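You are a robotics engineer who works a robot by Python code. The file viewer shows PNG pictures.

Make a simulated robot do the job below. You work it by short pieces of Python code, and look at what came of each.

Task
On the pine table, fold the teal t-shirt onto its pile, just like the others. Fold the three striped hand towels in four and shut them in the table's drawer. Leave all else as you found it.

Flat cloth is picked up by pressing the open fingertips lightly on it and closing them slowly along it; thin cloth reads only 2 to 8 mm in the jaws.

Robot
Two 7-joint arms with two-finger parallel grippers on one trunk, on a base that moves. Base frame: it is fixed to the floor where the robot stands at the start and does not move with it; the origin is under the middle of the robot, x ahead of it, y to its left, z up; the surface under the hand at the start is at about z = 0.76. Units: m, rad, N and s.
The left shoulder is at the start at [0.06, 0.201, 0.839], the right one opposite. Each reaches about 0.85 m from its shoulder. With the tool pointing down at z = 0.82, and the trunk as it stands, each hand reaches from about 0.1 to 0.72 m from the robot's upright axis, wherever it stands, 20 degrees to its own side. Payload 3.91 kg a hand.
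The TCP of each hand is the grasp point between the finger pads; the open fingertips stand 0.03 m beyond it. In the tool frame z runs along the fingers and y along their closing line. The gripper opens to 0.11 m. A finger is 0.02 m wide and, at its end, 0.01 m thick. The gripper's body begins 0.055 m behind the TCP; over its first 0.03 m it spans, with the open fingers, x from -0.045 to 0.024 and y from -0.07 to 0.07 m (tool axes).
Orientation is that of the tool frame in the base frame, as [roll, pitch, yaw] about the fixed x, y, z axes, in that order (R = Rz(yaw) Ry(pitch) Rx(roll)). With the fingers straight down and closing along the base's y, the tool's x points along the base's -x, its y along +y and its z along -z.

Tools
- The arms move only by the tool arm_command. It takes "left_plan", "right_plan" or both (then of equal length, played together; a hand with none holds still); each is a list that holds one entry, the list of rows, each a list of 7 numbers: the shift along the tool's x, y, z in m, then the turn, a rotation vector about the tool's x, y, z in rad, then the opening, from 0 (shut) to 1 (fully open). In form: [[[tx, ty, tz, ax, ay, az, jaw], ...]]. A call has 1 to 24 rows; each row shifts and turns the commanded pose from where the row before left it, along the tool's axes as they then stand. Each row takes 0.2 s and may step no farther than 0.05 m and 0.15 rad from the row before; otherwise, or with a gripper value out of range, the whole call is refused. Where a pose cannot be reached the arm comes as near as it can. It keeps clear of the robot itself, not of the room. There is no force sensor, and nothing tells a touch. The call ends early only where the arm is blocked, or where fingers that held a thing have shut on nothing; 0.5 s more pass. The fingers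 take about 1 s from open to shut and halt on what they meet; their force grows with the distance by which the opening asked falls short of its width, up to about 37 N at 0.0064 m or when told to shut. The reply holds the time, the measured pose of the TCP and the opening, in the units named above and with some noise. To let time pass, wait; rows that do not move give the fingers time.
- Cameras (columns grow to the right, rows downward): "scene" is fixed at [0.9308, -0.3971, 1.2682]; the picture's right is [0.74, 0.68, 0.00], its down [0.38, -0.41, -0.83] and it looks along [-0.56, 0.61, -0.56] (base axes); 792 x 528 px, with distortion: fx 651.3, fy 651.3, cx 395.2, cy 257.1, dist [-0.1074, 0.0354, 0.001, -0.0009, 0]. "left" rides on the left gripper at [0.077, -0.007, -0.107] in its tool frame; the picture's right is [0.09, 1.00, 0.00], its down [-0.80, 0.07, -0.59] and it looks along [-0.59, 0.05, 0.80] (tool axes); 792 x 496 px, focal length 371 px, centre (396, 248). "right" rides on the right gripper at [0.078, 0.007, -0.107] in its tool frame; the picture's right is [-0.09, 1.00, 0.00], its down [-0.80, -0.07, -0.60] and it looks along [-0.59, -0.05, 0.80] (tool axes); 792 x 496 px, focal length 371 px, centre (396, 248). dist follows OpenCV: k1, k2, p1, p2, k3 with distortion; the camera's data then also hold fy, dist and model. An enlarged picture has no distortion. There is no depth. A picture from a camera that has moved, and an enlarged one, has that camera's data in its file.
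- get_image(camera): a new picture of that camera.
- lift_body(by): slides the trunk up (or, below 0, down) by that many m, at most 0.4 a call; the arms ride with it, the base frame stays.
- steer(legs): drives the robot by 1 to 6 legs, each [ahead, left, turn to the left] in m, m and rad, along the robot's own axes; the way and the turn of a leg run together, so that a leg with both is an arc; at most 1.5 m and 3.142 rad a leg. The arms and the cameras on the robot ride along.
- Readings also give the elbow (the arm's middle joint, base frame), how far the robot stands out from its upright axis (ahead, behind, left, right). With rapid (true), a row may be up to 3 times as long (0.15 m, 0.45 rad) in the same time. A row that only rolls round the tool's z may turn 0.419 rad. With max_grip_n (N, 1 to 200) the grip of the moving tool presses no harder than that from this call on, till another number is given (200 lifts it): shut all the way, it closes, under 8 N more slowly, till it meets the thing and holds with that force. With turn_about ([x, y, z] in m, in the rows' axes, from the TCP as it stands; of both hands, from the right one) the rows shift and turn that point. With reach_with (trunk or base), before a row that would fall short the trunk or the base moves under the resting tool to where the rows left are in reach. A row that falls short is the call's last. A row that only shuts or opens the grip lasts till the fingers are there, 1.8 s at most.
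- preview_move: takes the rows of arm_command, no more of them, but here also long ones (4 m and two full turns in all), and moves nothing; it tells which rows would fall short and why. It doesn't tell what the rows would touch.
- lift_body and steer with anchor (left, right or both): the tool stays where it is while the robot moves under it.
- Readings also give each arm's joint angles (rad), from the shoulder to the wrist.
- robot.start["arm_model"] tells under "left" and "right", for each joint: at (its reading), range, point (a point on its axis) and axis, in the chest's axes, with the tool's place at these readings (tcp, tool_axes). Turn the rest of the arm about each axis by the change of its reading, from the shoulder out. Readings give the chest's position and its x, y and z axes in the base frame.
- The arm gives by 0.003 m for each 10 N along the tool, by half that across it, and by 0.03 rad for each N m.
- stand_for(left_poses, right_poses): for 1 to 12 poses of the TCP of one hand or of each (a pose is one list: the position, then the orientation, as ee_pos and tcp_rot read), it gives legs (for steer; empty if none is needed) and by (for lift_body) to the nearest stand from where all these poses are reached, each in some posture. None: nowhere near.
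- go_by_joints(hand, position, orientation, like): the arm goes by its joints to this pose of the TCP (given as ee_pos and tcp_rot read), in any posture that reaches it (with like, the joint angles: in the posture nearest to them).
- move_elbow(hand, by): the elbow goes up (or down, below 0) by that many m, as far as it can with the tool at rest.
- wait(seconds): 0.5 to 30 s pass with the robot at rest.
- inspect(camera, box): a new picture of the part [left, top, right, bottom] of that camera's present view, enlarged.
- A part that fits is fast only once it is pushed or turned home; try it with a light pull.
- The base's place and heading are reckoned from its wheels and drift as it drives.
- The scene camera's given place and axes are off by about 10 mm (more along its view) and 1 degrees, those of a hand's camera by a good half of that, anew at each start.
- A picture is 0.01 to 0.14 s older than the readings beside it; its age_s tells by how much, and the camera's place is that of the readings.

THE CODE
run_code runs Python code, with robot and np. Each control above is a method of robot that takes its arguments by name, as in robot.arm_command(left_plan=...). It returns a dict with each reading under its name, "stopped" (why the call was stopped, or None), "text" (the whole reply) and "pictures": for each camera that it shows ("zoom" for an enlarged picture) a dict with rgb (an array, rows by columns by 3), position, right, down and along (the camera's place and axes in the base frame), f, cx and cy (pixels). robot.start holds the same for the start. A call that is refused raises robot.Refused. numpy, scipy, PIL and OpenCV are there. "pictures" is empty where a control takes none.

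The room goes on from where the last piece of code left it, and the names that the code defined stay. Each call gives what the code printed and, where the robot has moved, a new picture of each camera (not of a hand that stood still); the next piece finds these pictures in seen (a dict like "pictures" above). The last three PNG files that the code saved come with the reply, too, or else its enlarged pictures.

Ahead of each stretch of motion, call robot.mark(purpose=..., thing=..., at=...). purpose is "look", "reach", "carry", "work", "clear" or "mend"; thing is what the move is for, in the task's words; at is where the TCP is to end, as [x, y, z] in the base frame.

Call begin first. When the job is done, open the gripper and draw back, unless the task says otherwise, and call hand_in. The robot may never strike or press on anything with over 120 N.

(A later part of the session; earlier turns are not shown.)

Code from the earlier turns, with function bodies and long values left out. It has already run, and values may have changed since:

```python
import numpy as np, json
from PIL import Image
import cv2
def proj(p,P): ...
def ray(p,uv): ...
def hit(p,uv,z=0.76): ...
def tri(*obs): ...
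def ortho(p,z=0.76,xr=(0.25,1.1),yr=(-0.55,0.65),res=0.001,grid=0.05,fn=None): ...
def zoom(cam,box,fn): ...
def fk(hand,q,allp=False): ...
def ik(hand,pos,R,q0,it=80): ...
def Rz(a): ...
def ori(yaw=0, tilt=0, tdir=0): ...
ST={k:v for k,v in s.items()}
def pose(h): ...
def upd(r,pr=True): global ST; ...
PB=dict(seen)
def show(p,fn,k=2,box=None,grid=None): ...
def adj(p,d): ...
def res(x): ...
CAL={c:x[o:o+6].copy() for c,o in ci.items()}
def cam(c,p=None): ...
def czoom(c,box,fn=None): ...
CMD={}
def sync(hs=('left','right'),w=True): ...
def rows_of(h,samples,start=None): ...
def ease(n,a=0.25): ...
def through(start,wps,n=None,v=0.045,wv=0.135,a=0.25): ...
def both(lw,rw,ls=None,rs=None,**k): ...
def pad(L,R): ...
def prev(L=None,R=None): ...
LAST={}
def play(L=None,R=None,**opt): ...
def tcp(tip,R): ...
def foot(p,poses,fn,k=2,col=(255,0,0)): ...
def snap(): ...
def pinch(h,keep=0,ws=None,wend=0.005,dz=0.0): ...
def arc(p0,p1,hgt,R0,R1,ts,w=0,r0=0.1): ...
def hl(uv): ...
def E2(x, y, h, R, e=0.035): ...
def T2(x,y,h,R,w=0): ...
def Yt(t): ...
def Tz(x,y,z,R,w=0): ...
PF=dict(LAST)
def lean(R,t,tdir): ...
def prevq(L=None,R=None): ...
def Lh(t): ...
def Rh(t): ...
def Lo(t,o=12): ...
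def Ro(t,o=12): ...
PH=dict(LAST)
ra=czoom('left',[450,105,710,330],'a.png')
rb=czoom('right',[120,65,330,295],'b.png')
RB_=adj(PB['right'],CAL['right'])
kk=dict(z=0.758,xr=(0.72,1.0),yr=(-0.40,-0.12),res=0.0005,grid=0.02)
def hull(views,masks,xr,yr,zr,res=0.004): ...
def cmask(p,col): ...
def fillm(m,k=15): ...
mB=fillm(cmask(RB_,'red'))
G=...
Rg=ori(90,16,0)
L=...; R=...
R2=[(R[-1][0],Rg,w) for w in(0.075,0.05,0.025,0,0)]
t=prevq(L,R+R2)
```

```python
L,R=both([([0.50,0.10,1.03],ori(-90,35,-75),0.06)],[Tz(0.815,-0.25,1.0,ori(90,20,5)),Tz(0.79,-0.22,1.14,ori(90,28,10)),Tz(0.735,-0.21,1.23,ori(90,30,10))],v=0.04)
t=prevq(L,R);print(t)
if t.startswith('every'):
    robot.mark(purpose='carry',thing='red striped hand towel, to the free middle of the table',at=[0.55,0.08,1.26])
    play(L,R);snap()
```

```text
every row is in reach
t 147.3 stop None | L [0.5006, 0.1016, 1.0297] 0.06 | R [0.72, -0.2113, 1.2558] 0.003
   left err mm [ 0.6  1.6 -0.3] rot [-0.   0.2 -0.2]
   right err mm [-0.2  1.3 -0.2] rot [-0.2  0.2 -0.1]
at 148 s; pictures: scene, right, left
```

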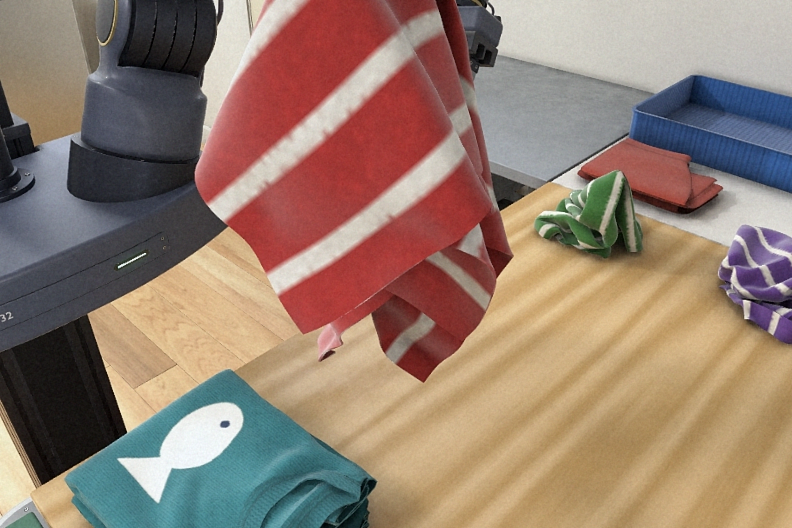

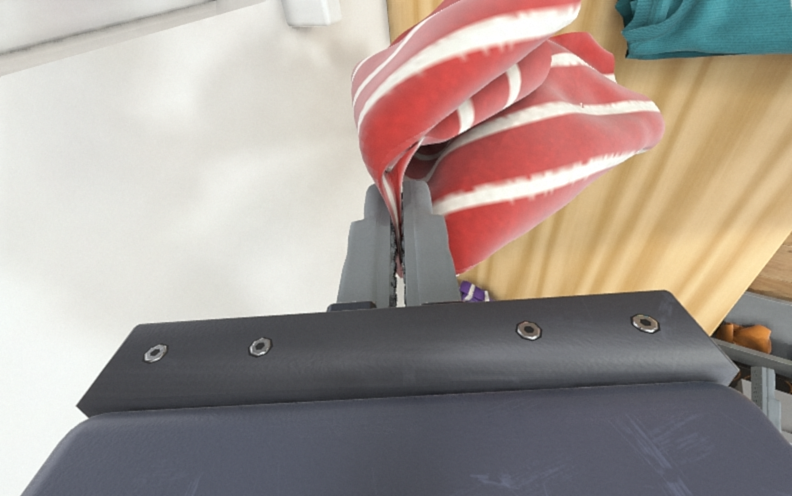

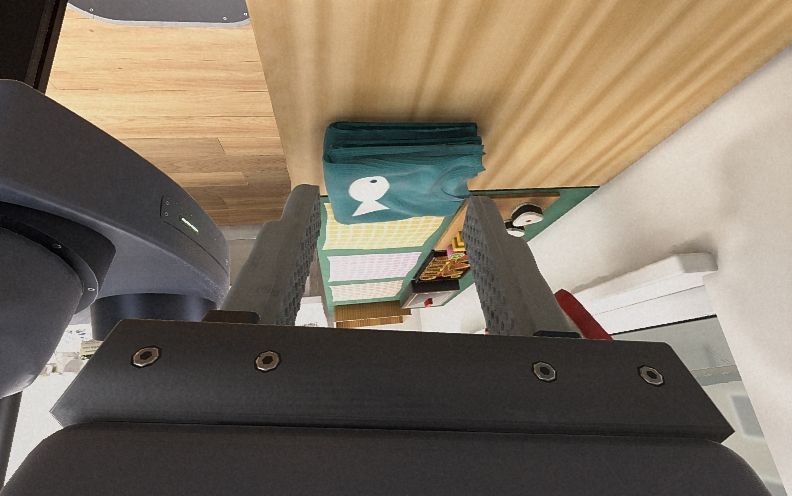

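```python
L,R=both([Tz(0.57,-0.02,0.98,ori(-90,70,-90),0.07)],[Tz(0.57,-0.29,1.18,ori(90,15,30))],v=0.04)
t=prevq(L,R);print(t)
if t.startswith('every'):
    play(L,R)
    r=upd(robot.steer(legs=[[-0.02,0.32,0]]));print(r['robot x, y, heading']);sync(w=False);snap()
```

```text
every row is in reach
t 151.8 stop None | L [0.5699, 0.0093, 0.9903] 0.069 | R [0.563, -0.2937, 1.2092] 0.0031
   left err mm [-0.1  1.1  0. ] rot [-0.  -0.2  0.1]
   right err mm [-0.3  0.2  0.2] rot [ 0.1 -0.   0. ]
t 154.4 stop None | L [0.5498, 0.331, 0.9903] 0.069 | R [0.5448, 0.0283, 1.2093] 0.0031
[0.1245, 0.0869, 0.006]
at 155 s; pictures: scene, right, left
```

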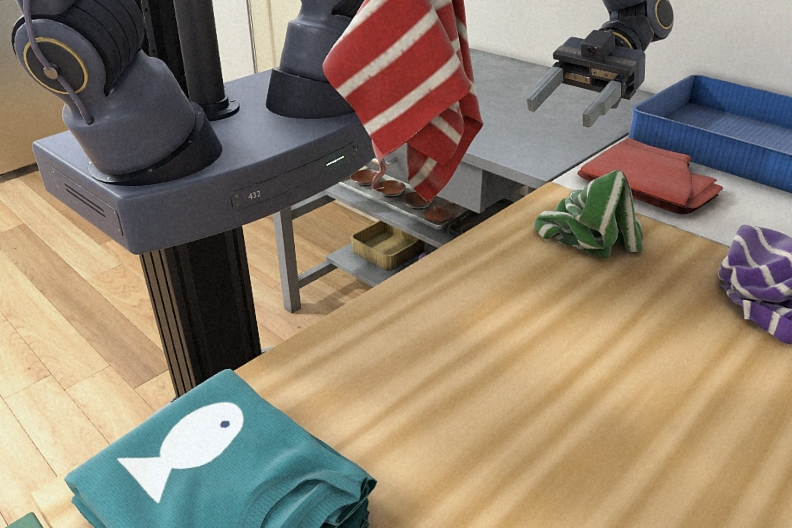

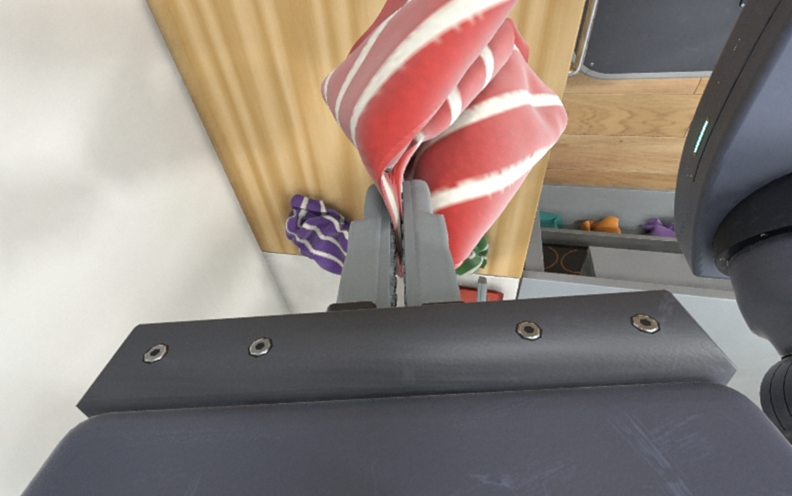

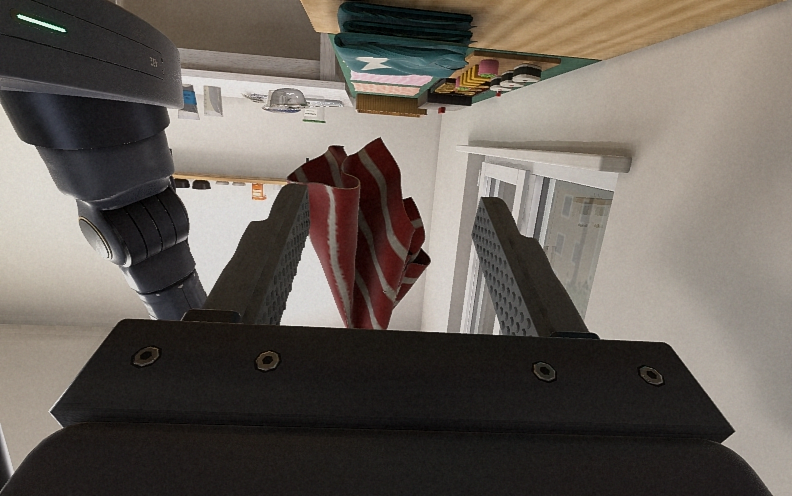

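```python
def boost(p,fn,g=0.7,flip=False):
    im=(255*(p['rgb']/255.)**g).astype(np.uint8)
    Image.fromarray(im).save(fn)
ta=czoom('scene',[300,0,510,220],'a.png');tb=czoom('left',[270,120,450,330]);boost(tb,'b.png')
print('cornerA',tri((LAST['scene'],(428,203)),(LAST['left'],(380,138))))
print('cornerB',tri((LAST['scene'],(377,160)),(LAST['left'],(412,198))))
print('cornerC',tri((LAST['scene'],(373,189)),(LAST['left'],(336,146))))
print('cornerD',tri((LAST['scene'],(483,123)),(LAST['left'],(431,261))),tri((LAST['scene'],(483,123)),(LAST['left'],(412,198))))
```

```text
cornerA (array([0.546 , 0.0603, 0.9478]), [0.0035, 0.0035])
cornerB (array([ 0.5883, -0.0482,  1.0327]), [0.0092, 0.0092])
cornerC (array([0.4983, 0.029 , 0.9594]), [0.0033, 0.0033])
cornerD (array([0.6127, 0.0561, 1.0655]), [0.0137, 0.0137]) (array([0.5699, 0.1245, 1.0092]), [0.0105, 0.0105])
at 158 s; pictures: a.png, b.png
```

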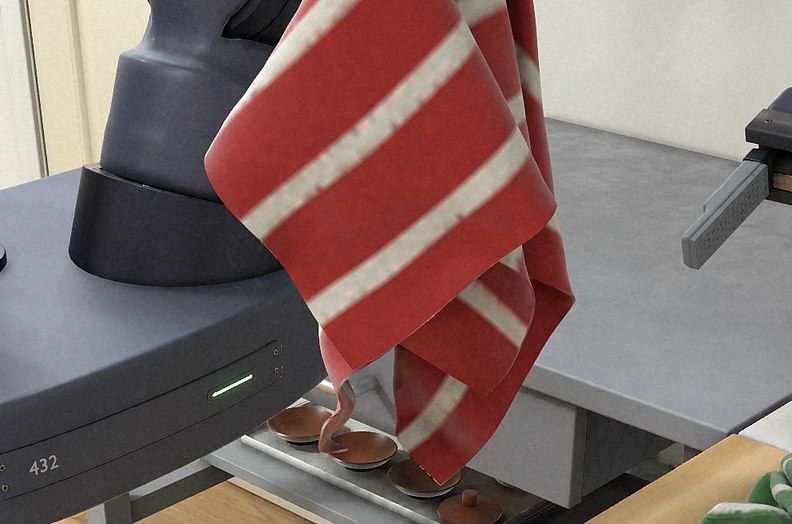

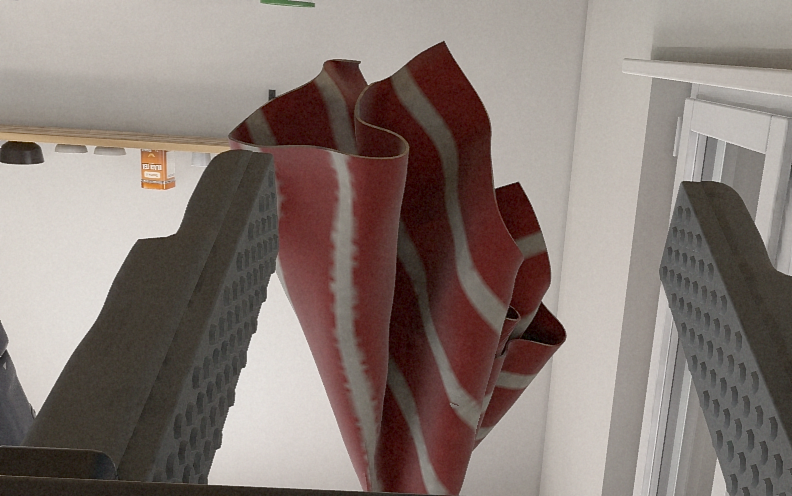

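```python
def curve(p1,pts1,p2,poly2):
    poly2=np.array(poly2,float);D=np.concatenate([np.linspace(a,b,30) for a,b in zip(poly2[:-1],poly2[1:])]);out=[]
    for uv in pts1:
        c=[tri((p1,uv),(p2,q)) for q in D];i=int(np.argmin([e[0] for _,e in c]));out.append(c[i][0]);print(uv,c[i],np.round(D[i]))
    return np.array(out)
A=tri((ta,(441,484)),(tb,(444,41)));print('A',A)
print('stripe end',tri((ta,(403,443)),(tb,(400,73))))
print('C',tri((ta,(322,452)),(tb,(326,61))),tri((ta,(346,450)),(tb,(360,62))))
print('B',tri((ta,(494,391)),(tb,(520,183))))
print('fold',tri((ta,(575,300)),(tb,(520,255))))
curve(ta,[(470,460),(497,425),(530,365)],tb,[(444,41),(470,85),(490,120),(495,195),(520,255)]);
```

```text
A (array([0.5456, 0.0566, 0.948 ]), [0.0023, 0.0023])
stripe end (array([0.5268, 0.0527, 0.963 ]), [0.002, 0.002])
C (array([0.4937, 0.0335, 0.9579]), [0.0052, 0.0052]) (array([0.5079, 0.0358, 0.9597]), [0.0023, 0.0023])
B (array([0.5848, 0.043 , 1.0093]), [0.0019, 0.0019])
fold (array([0.5813, 0.0996, 1.0306]), [0.0021, 0.0021])
(470, 460) (array([0.5444, 0.079 , 0.9493]), [0.0007, 0.0007]) [444.  41.]
(497, 425) (array([0.5579, 0.0811, 0.9698]), [0.0, 0.0]) [475.  93.]
(530, 365) (array([0.5672, 0.0904, 0.9981]), [0.0001, 0.0001]) [493. 167.]
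at 158 s; pictures: none, as the robot has not moved
```

```python
def unit(v):v=np.asarray(v,float);return v/np.linalg.norm(v)
def frame(f,n,xhint):
    f=unit(f);y=unit(np.asarray(n)-np.dot(n,f)*f);x=np.cross(y,f)
    if np.dot(x,xhint)<0:x,y=-x,-y
    return np.stack([x,y,f],1)
def tipof(h):p,R,_=CMD[h];return p+0.03*R[:,2]
print(ST['right_joint angles'],ST['left_joint angles'],tipof('right'))
tr=tipof('right');rot=75
trn=np.array([0.56,0.02,1.265]);Rr=Rz(rot)@CMD['right'][1]
An=trn+Rz(rot)@(A[0]-tr);print(An)
n_=Rz(rot)@unit([0.478,-0.787,0.39]);h_=Rz(rot)@unit([-0.85,-0.52,0]);bu=unit(np.cross(n_,h_));bu*=np.sign(bu[2])
f_=np.cos(np.radians(30))*h_+np.sin(np.radians(30))*bu
RLg=frame(f_,n_,[0,0,-1]);print(RLg)
g=An+0.03*bu+0.01*f_
L,R=both([(tcp(g-0.11*f_,RLg),RLg,0.06)],[(tcp(trn,Rr),Rr,0)],v=0.035,wv=0.11)
print(prevq(L+[(tcp(g,RLg),RLg,0.06)],R+[R[-1]]))
```

```text
[-0.562, 0.223, 0.04, 1.593, -0.33, 1.269, -0.92] [0.141, 0.754, -0.6, 1.681, 0.984, 1.639, -2.69] [0.5516 0.0322 1.1803]
[0.5349 0.0205 1.0326]
[[ 0.4643  0.8838  0.0583]
 [-0.3842  0.2603 -0.8858]
 [-0.798   0.3888  0.4604]]
every row is in reach
at 158 s; pictures: scene
```

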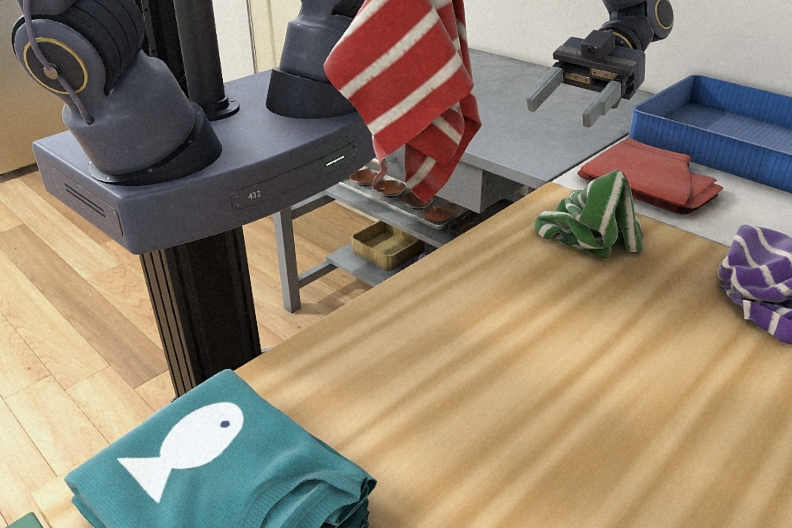

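```python
robot.mark(purpose='reach',thing='red striped hand towel, first corner',at=tcp(g,RLg).tolist())
play(L,R);print(ST['left_joint angles'],ST['left_elbow']);snap()
ta=czoom('scene',[320,0,540,160],'a.png');tb=czoom('left',[250,60,550,330]);boost(tb,'b.png')
```

```text
t 161.1 stop None | L [0.516, 0.1321, 1.001] 0.06 | R [0.5621, 0.0119, 1.2943] 0.0029
   left err mm [-0.1 -0.3  0.6] rot [-0.1 -0.   0.3]
   right err mm [ 0.1 -0.5  0.3] rot [0.  0.1 0. ]
[1.051, 1.553, 0.932, 1.925, 0.59, 0.909, -3.018] [0.348, 0.568, 1.001]
at 162 s; pictures: scene, right, left, a.png, b.png
```

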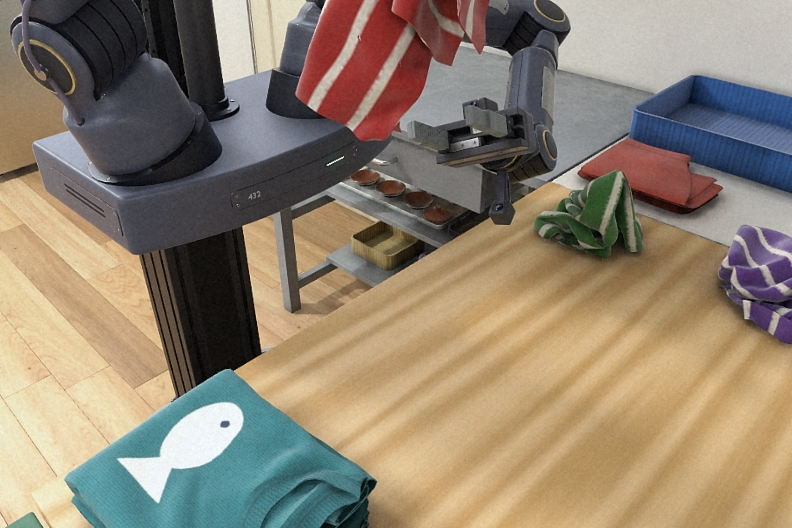

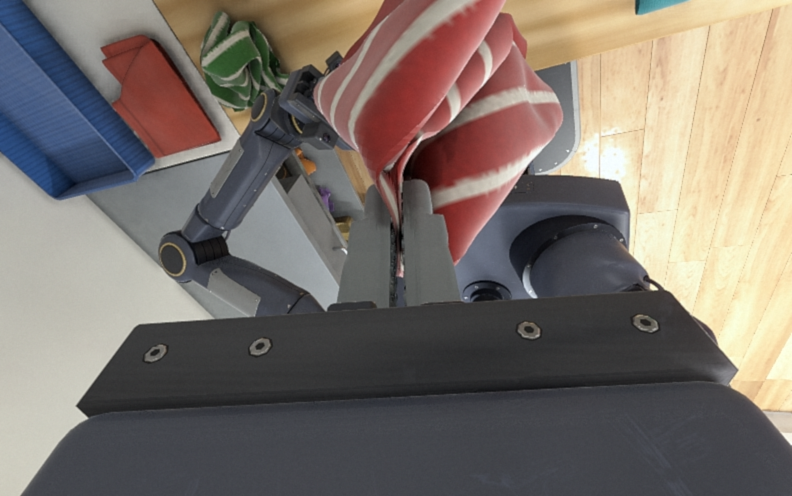

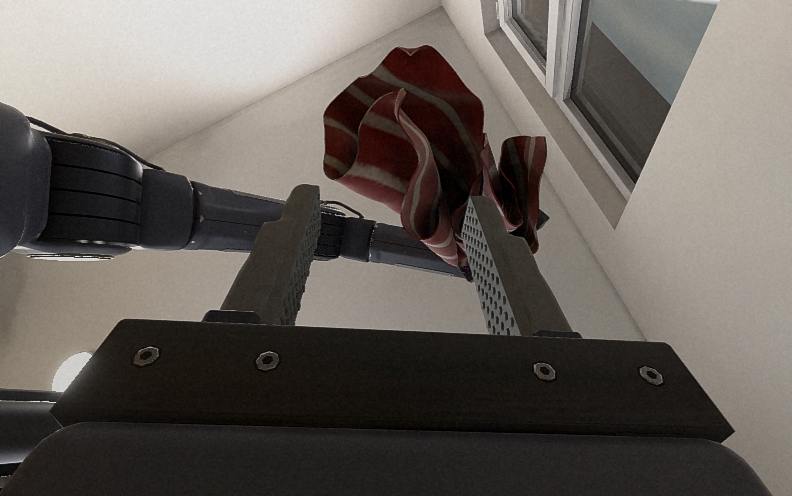

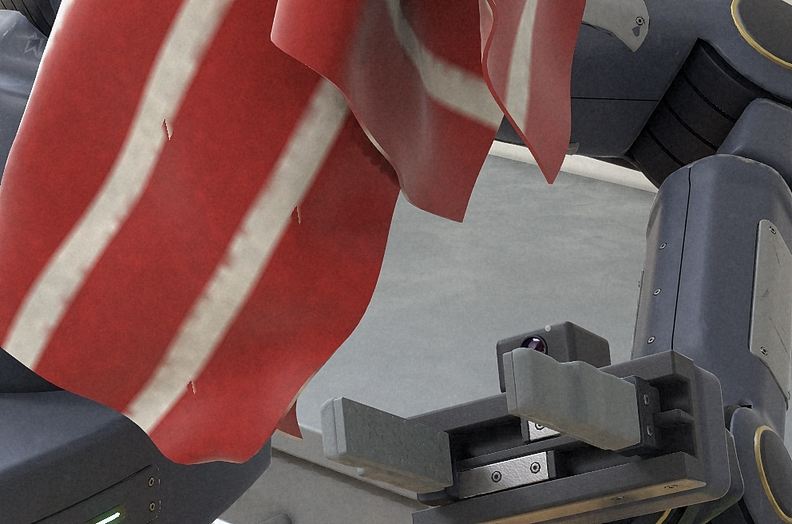

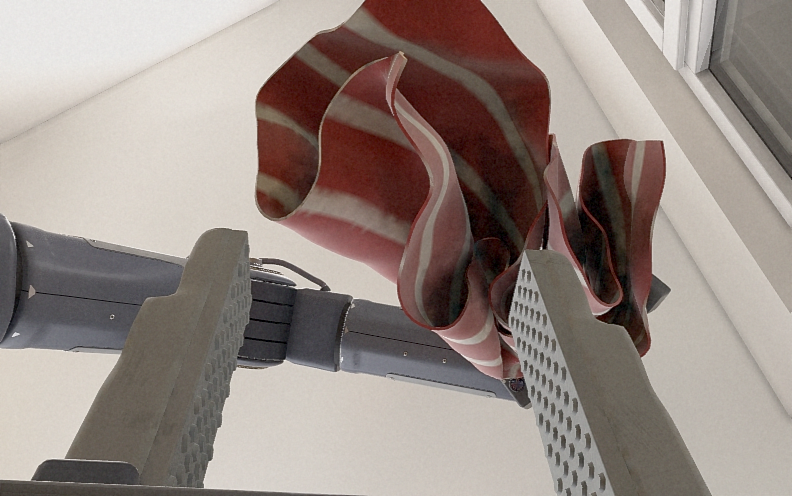

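```python
def mpose(h):p,R=pose(h);return (p,R,ST[h+'_gripper_width'])
A2=tri((ta,(302,438)),(tb,(403,52)));print(A2, 'pred',An)
print('B',tri((ta,(463,222)),(tb,(553,135))),'D',tri((ta,(554,183)),(tb,(661,141))))
g=A2[0]+0.028*bu+0.008*f_
foot(ta,[mpose('left')],'a.png',2);tb2=dict(tb);tb2['rgb']=(255*(tb['rgb']/255.)**0.7).astype(np.uint8);foot(tb2,[(tcp(g,RLg),RLg,0.04)],'b.png',2)
```

```text
(array([0.5396, 0.0282, 1.028 ]), [0.0016, 0.0016]) pred [0.5349 0.0205 1.0326]
B (array([0.5858, 0.0286, 1.0979]), [0.0107, 0.0107]) D (array([0.6221, 0.0273, 1.1191]), [0.0043, 0.0043])
at 162 s; pictures: a.png, b.png
```

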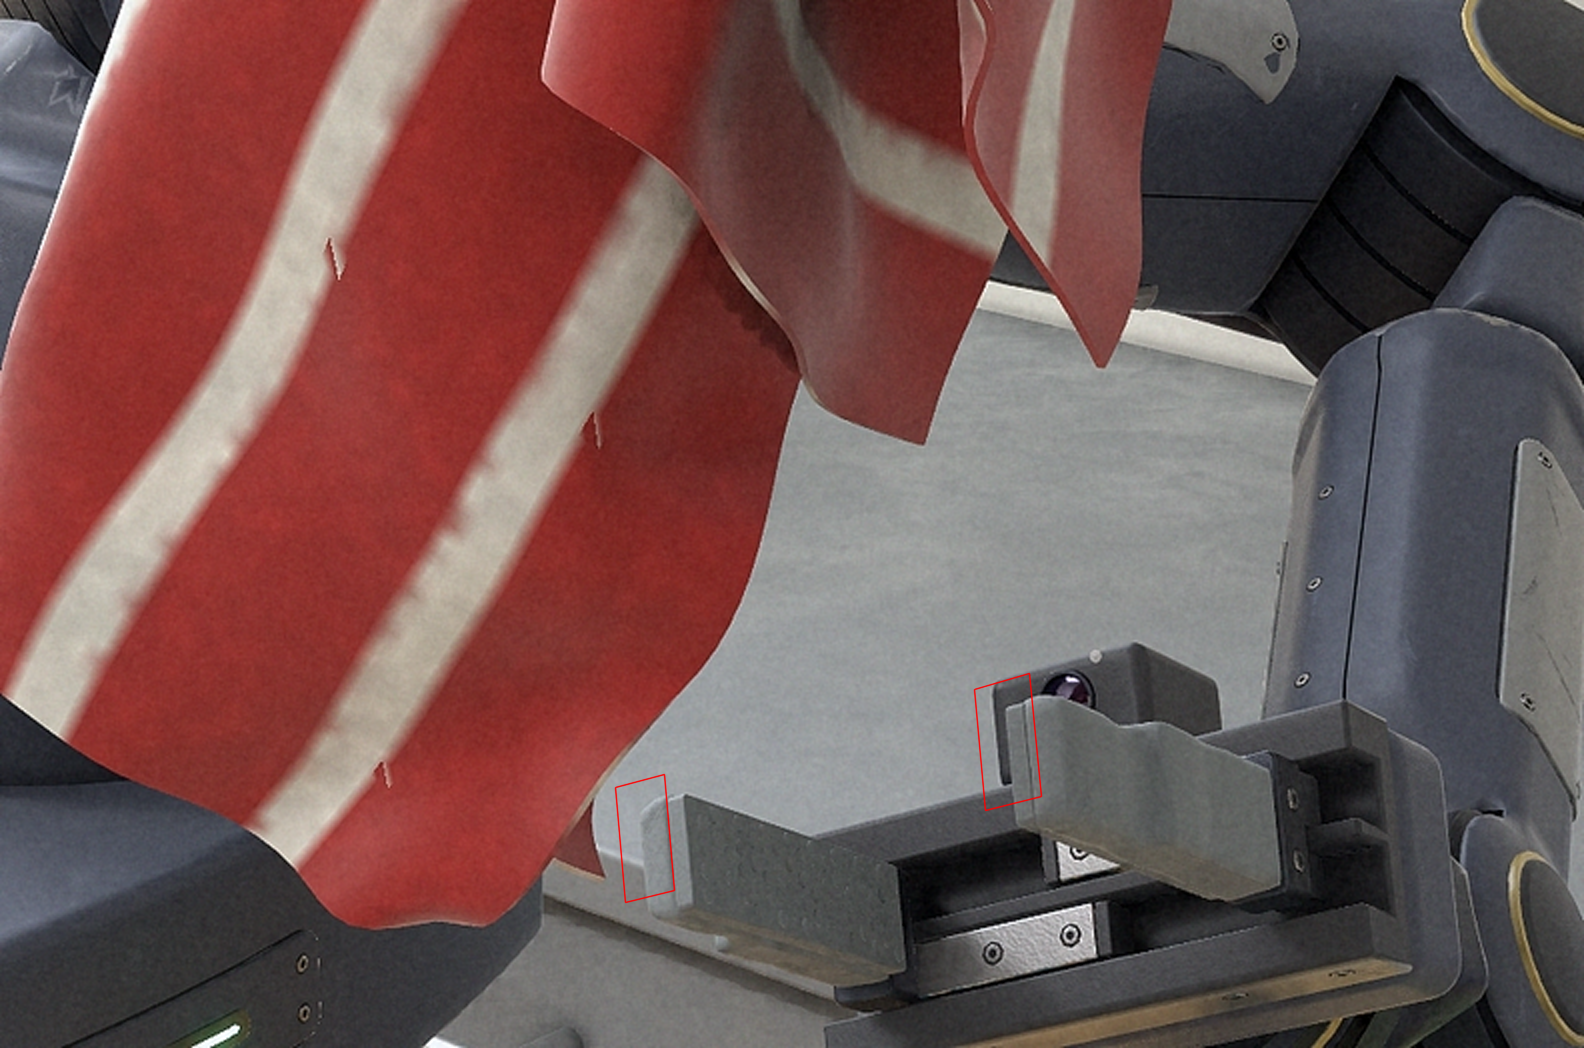

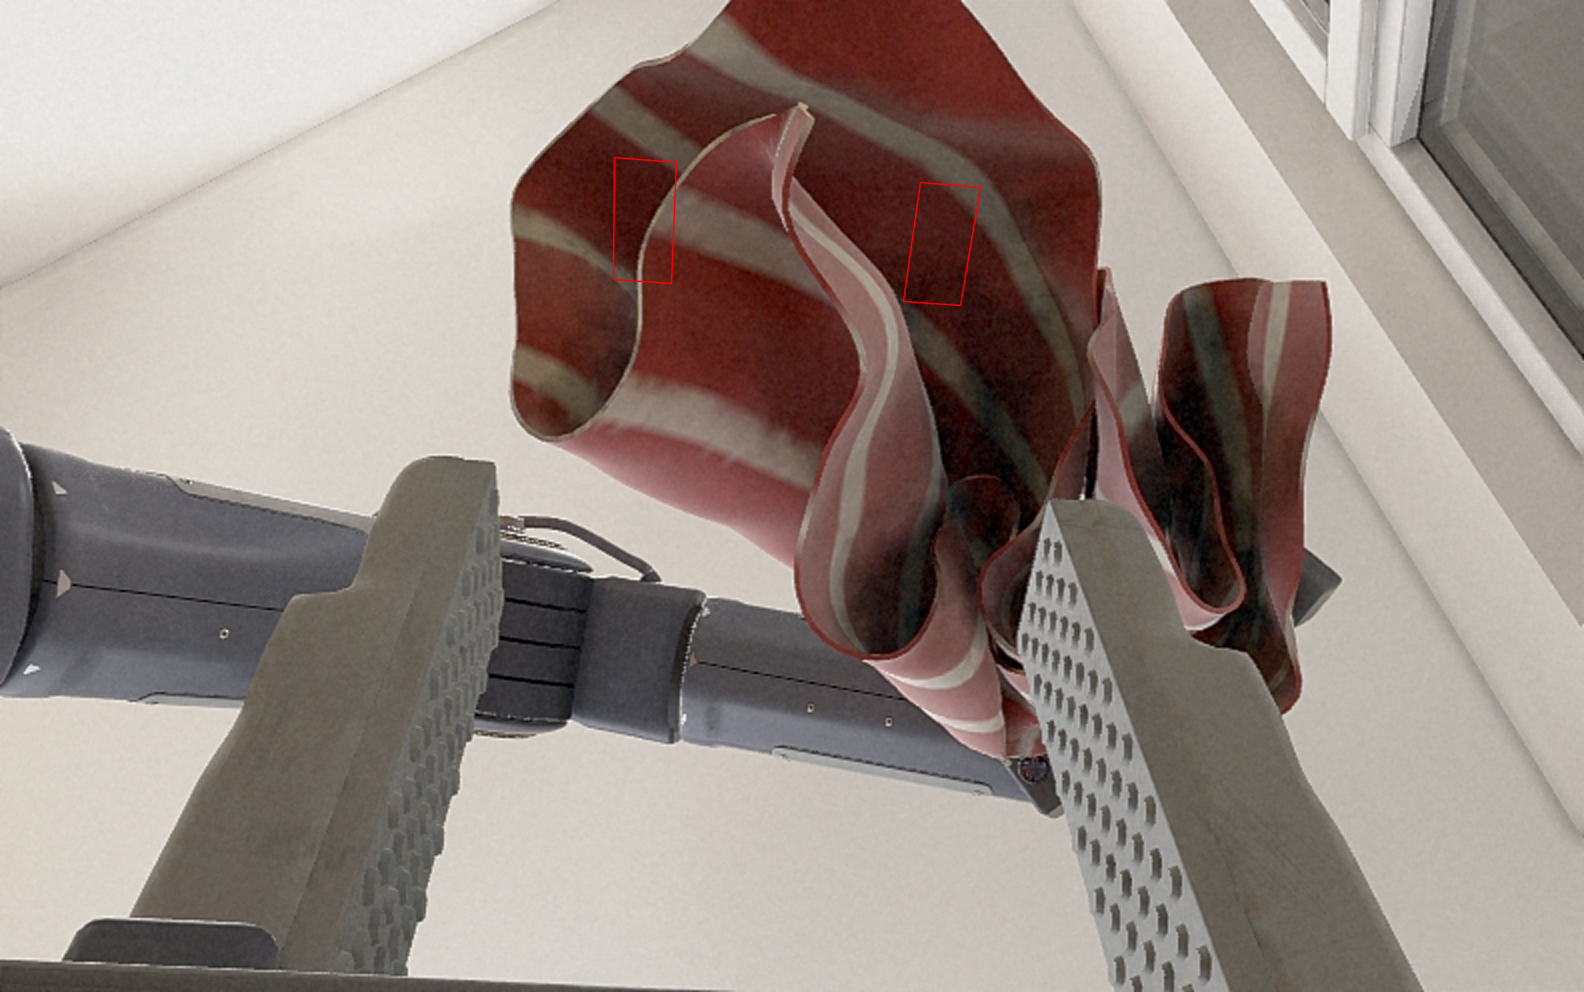

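```python
SOFF=np.zeros(3)
_adj=adj
def cam(c,p=None):
    q=_adj(p if p is not None else robot.get_image(camera=c)['pictures'][c],CAL[c])
    if c=='scene':q['position']=q['position']+SOFF
    return q
def czoom(c,box,fn=None):
    p=cam(c,robot.inspect(camera=c,box=box)['pictures']['zoom'])
    if fn:Image.fromarray(p['rgb']).save(fn)
    return p
dd=-(0.0045*ta['right']+0.0032*ta['down']);dd=dd-ta['along']*dd[2]/ta['along'][2]*0.0;SOFF=dd.copy();print(SOFF)
ta['position']=ta['position']+SOFF
A2=tri((ta,(302,438)),(tb,(403,52)));print(A2)
g=A2[0]+0.021*bu+0.012*f_
L=through(CMD['left'],[(tcp(g-0.045*f_,RLg),RLg,0.05),(tcp(g,RLg),RLg,0.045)],v=0.03)
L+=[(L[-1][0],RLg,0.0)]
t=prevq(L);print(t)
if t.startswith('every'):
    play(L,None);snap();tb=czoom('left',[250,100,550,330]);boost(tb,'b.png')
```

```text
[-0.0045 -0.0018  0.0027]
(array([0.5396, 0.0216, 1.0334]), [0.0016, 0.0016])
every row is in reach
t 164.4 stop None | L [0.5306, 0.0346, 1.0442] 0.0019 | R [0.5622, 0.0114, 1.2942] 0.0029
   left err mm [-0.1 -0.6 -0.3] rot [-0.  -0.1 -0. ]
at 165 s; pictures: scene, left, b.png
```

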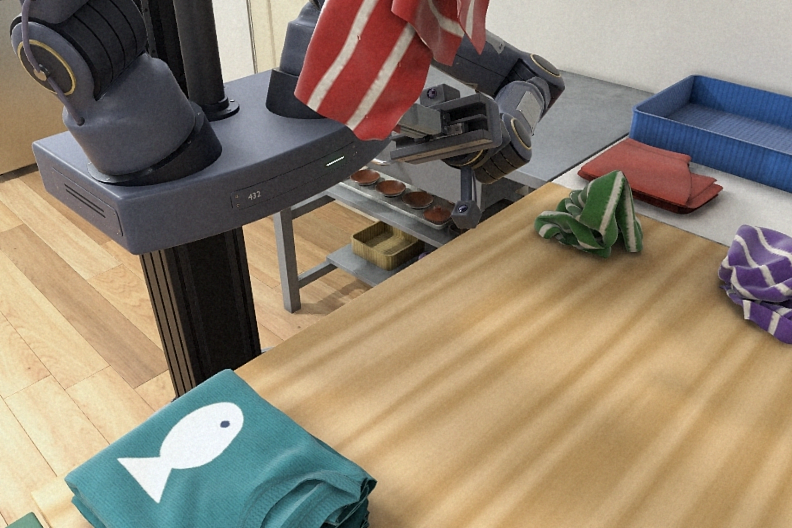

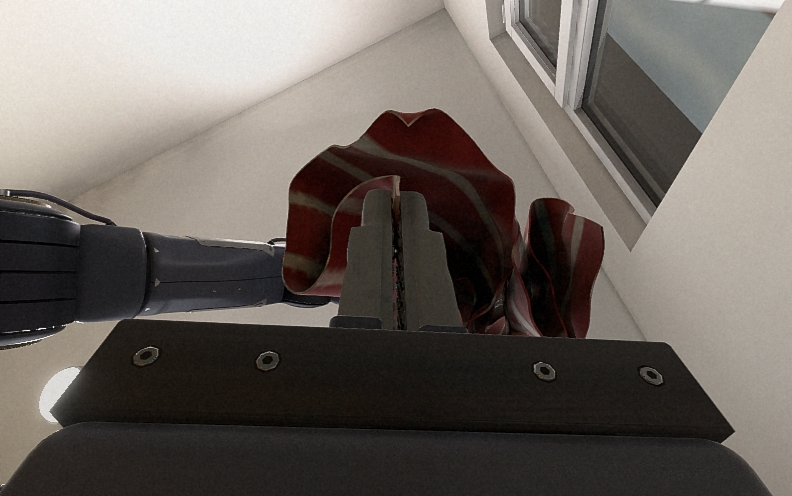

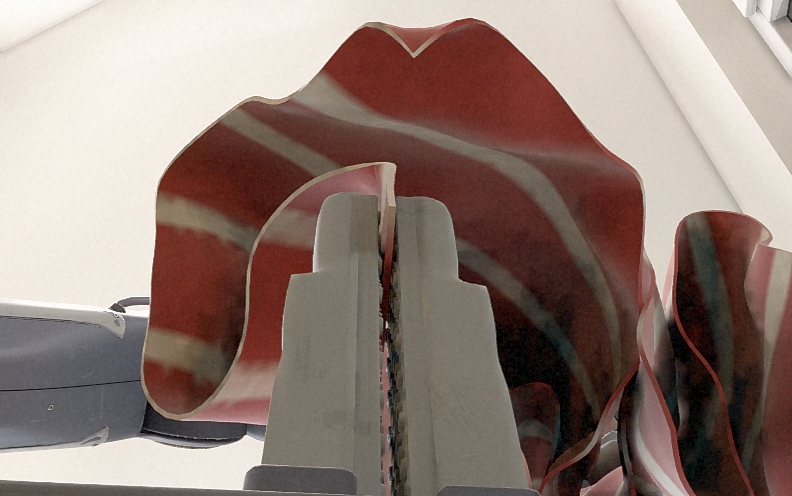

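```python
print(tipof('left'),tipof('right'))
Rr0=CMD['right'][1]
L,R=both([Tz(0.545,0.10,1.08,ori(-90,80,-90)),Tz(0.555,0.16,1.15,ori(-90,40,-90)),Tz(0.56,0.165,1.21,ori(-90,12,-90))],[Tz(0.56,-0.02,1.225,ori(145,18,100)),Tz(0.56,-0.03,1.16,ori(120,25,95)),Tz(0.56,-0.01,1.13,ori(100,32,90))],v=0.035,wv=0.12)
print(np.round([np.linalg.norm(l[0]+0.03*l[1][:,2]-r[0]-0.03*r[1][:,2]) for l,r in zip(L,R)],3))
R2=[(R[-1][0],R[-1][1],0.04)];L2=[L[-1]]
L3,R3=both([Tz(0.56,0.14,1.24,ori(-90,5,-90))],[Tz(0.55,-0.09,1.11,ori(92,45,90),0.06),Tz(0.53,-0.13,1.01,ori(90,65,85),0.06)],L2[-1],R2[-1],v=0.04)
print(len(L),prevq(L[::2]+L2+L3[::2]+[L3[-1]],R[::2]+R2+R3[::2]+[R3[-1]]))
```

```text
[0.5325 0.0087 1.0583] [0.56  0.02  1.265]
[0.206 0.203 0.199 0.194 0.19  0.187 0.184 0.181 0.178 0.177 0.178 0.181
 0.185 0.188 0.189 0.19  0.191 0.192 0.192 0.192]
20 every row is in reach
at 165 s; pictures: scene
```

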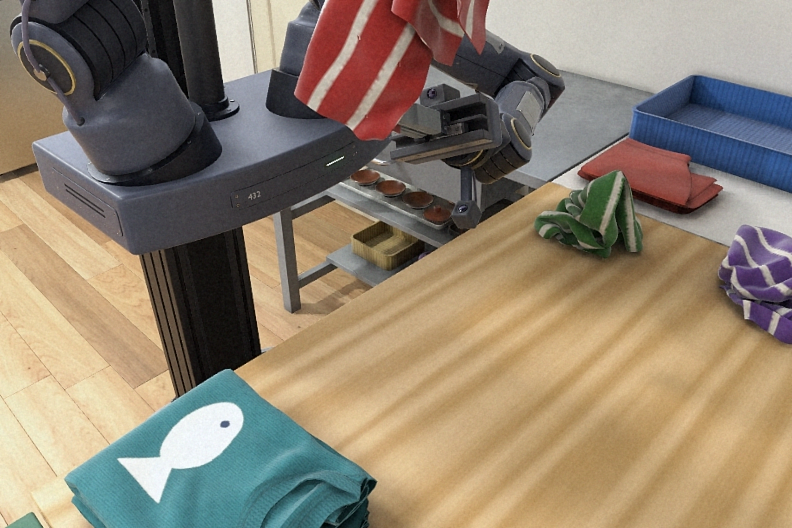

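```python
robot.mark(purpose='work',thing='red striped hand towel, hang it from its corner',at=L3[-1][0].tolist())
play(L+L2+L3,R+R2+R3,cuts=[len(L)]);snap();
```

```text
t 169.6 stop None | L [0.5604, 0.1704, 1.2399] 0.0019 | R [0.5596, -0.0277, 1.1557] 0.0029
   left err mm [ 0.4 -0.8  0.6] rot [-0.   0.   0.1]
   right err mm [-0.4 -1.8  0.3] rot [ 0.1 -0.1 -0.1]
t 172.9 stop None | L [0.5606, 0.1406, 1.2705] 0.0019 | R [0.5276, -0.1571, 1.0225] 0.0599
   left err mm [ 0.6 -2.   0.6] rot [0.2 0.1 0. ]
   right err mm [-0.  -0.  -0.2] rot [ 0.1  0.1 -0. ]
at 174 s; pictures: scene, right, left
```

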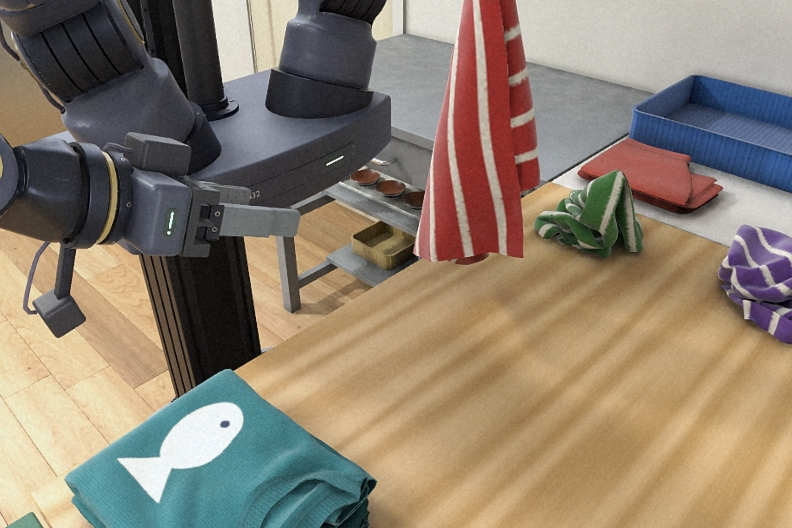

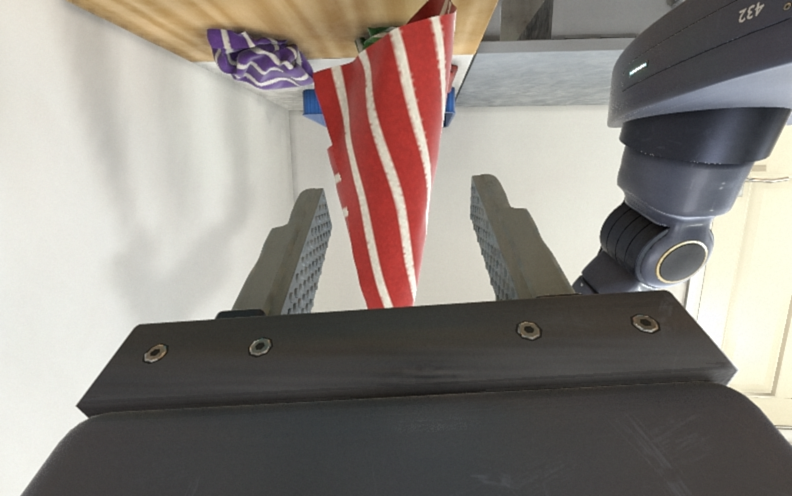

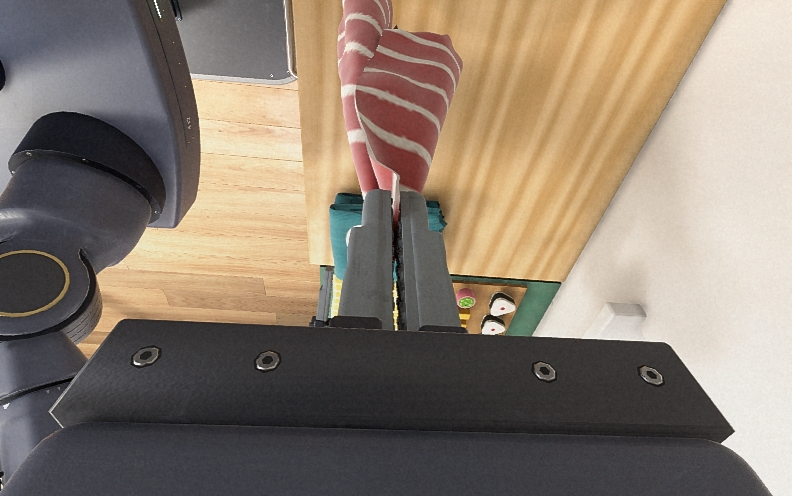

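```python
print(ST['left_joint angles'],ST['right_joint angles'])
ta=czoom('scene',[400,60,580,280],'a.png');tb=czoom('right',[290,0,480,230],'b.png')
S,Rc=LAST['scene'],LAST['right']
B=tri((S,(523,257)),(Rc,(313.5,72)));print(B)
for a,b in(((503,256),(337,67)),((468,256),(362,53)),((434,259),(395,31)),((414,250),(456,10))):print(tri((S,a),(Rc,b)))
curve(S,[(521,220),(516,170),(510,100),(503,30)],Rc,[(313.5,72),(328,125),(343,200),(355,260),(366,308)]);
```

```text
[-0.178, 0.504, 0.712, 1.127, -0.508, 1.806, -0.792] [0.471, 0.482, -0.14, 1.827, 0.761, 1.365, -2.56]
(array([0.636 , 0.1045, 0.8986]), [0.001, 0.001])
(array([0.6125, 0.1022, 0.8932]), [0.0011, 0.0011])
(array([0.5827, 0.0807, 0.8888]), [0.0002, 0.0002])
(array([0.5501, 0.0635, 0.8779]), [0.001, 0.001])
(array([0.4966, 0.0909, 0.8533]), [0.0014, 0.0014])
(521, 220) (array([0.6268, 0.1073, 0.9393]), [0.0, 0.0]) [326. 116.]
(516, 170) (array([0.6163, 0.1052, 0.9927]), [0.0002, 0.0002]) [337. 169.]
(510, 100) (array([0.6039, 0.1036, 1.0609]), [0.0003, 0.0003]) [350. 233.]
(503, 30) (array([0.5915, 0.1021, 1.124 ]), [0.0004, 0.0004]) [362. 290.]
at 177 s; pictures: a.png, b.png
```

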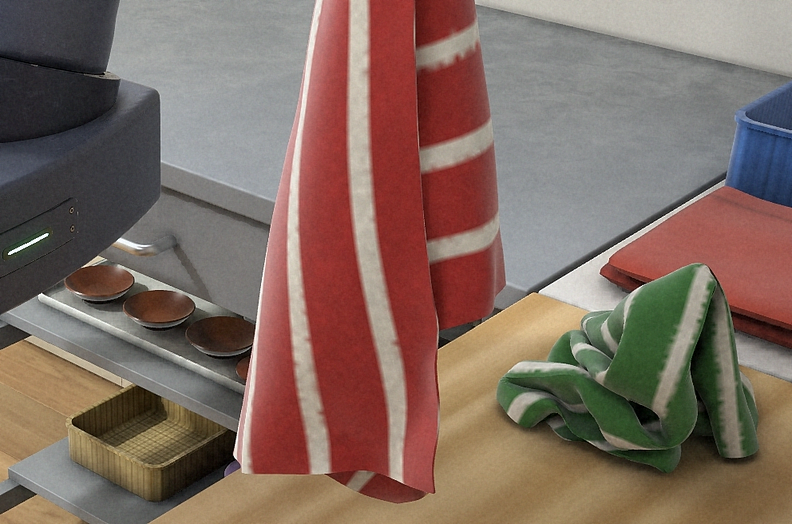

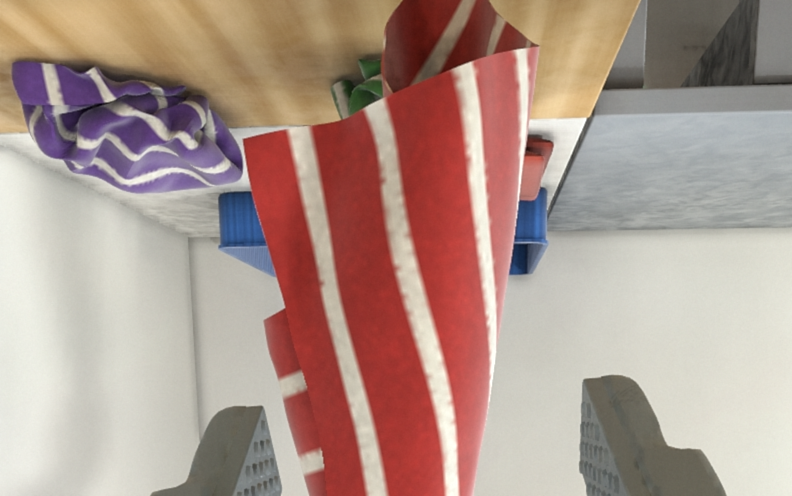

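```python
tl=tipof('left');rot=-78
tln=np.array([0.56,0.15,1.295]);Rl=lean(ori(-90+rot),14,-20)
Bn=tln+Rz(rot)@(B[0]-tl);print(Bn)
f_=unit(Rz(rot)@np.array([-1,-0.06,-0.12]));RRg=frame(f_,Rz(rot)@np.array([-0.06,1,0]),[0,0,-1])
g=Bn+np.array([0,0,0.014])+0.028*f_
L,R=both([(tcp(tln,Rl),Rl,0)],[(tcp(g-0.12*f_,RRg),RRg,0.06)],v=0.035,wv=0.11)
t=prevq(L+[L[-1]],R+[(tcp(g,RRg),RRg,0.06)]);print(t)
if t.startswith('every'):
    robot.mark(purpose='reach',thing='red striped hand towel, second corner',at=tcp(g,RRg).tolist())
    play(L,R);snap()
```

```text
[0.541  0.0683 0.9536]
every row is in reach
t 182.1 stop None | L [0.5536, 0.1507, 1.3248] 0.0019 | R [0.5732, -0.0482, 0.982] 0.0599
   left err mm [ 0.4 -1.8  0.7] rot [0.1 0.2 0.3]
   right err mm [-0.1  0.3 -0.1] rot [ 0.1 -0.2 -0.1]
at 183 s; pictures: scene, right, left
```

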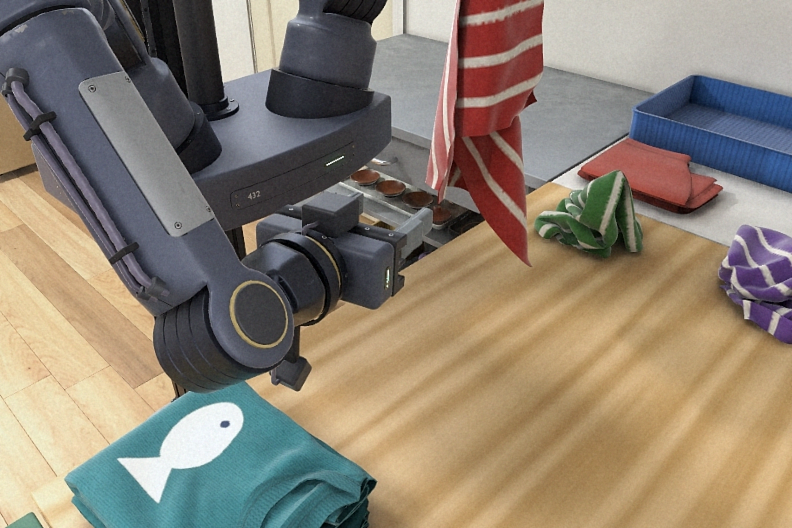

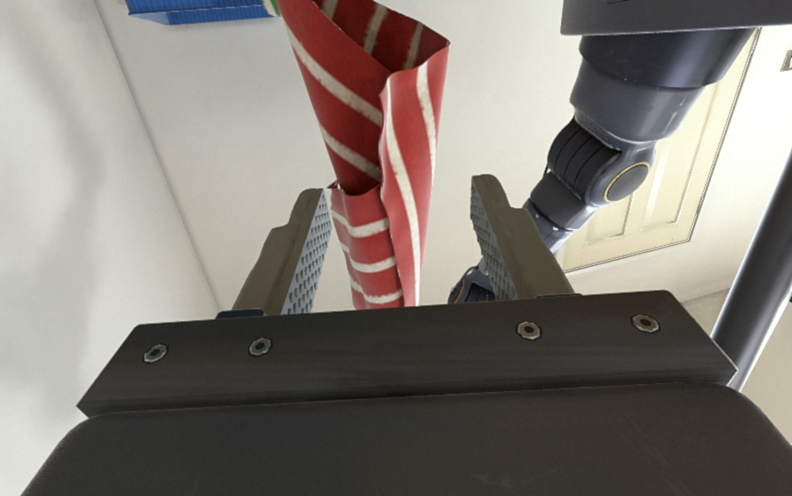

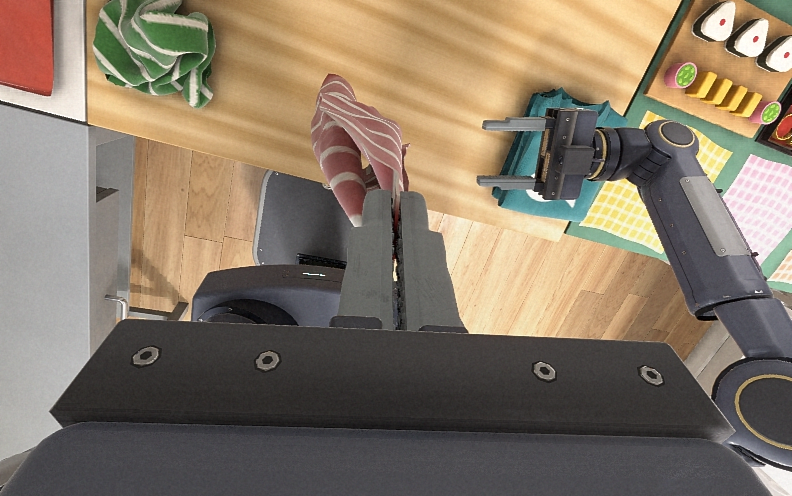

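```python
ta=czoom('scene',[400,110,540,230],'a.png');tb=czoom('right',[320,20,480,200],'b.png')
S,Rc=LAST['scene'],LAST['right']
print(tri((S,(441,203)),(Rc,(381,97))),tri((S,(441,203)),(Rc,(391,73))))
```

```text
(array([0.5514, 0.0694, 0.9469]), [0.0009, 0.0009]) (array([0.5399, 0.0845, 0.9363]), [0.0002, 0.0002])
at 184 s; pictures: a.png, b.png
```

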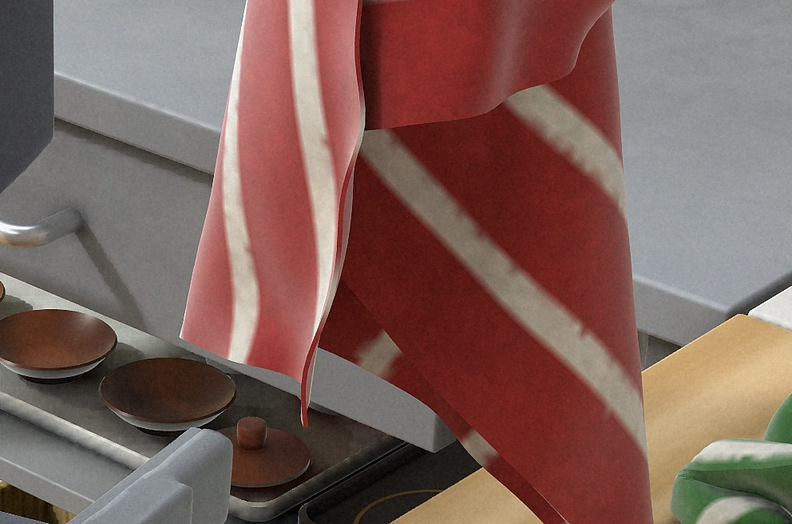

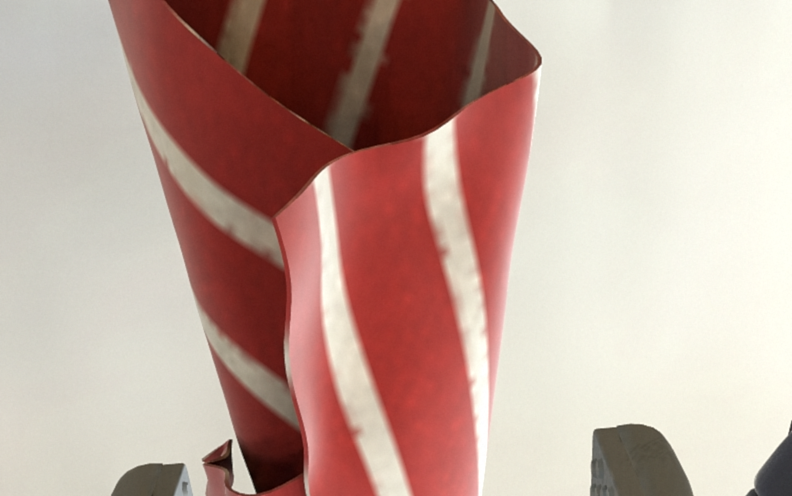

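```python
B2=tri((ta,(306,427)),(tb,(275,217)));s1=tri((ta,(303,371)),(tb,(322,172)));print(B2,s1,unit(s1[0]-B2[0]))
d=unit(s1[0]-B2[0]);f2=unit(np.array([0.5*(d[0]+f_[0]),0.5*(d[1]+f_[1]),-0.10]))
RRg=frame(f2,np.cross(f2,[0,0,1]),[0,0,-1])
g=B2[0]+np.array([0,0,0.012])+0.027*unit([d[0],d[1],-0.1])
R=through(CMD['right'],[(tcp(g-0.05*f2,RRg),RRg,0.05),(tcp(g,RRg),RRg,0.045)],v=0.03)
R+=[(R[-1][0],RRg,0.0)]
t=prevq(None,R);print(t)
if t.startswith('every') and B2[1][0]<0.003:
    play(None,R);snap();tb=czoom('right',[250,100,550,330],'b.png')
```

```text
(array([0.5657, 0.0677, 0.9466]), [0.0002, 0.0002]) (array([0.5474, 0.0925, 0.9432]), [0.0032, 0.0032]) [-0.5901  0.7997 -0.1108]
every row is in reach
t 186.7 stop None | L [0.5531, 0.1515, 1.3253] 0.0019 | R [0.5623, 0.0634, 0.9586] 0.0019
   right err mm [-0.5  0.9 -0.4] rot [0.  0.2 0.2]
at 187 s; pictures: scene, right, b.png
```

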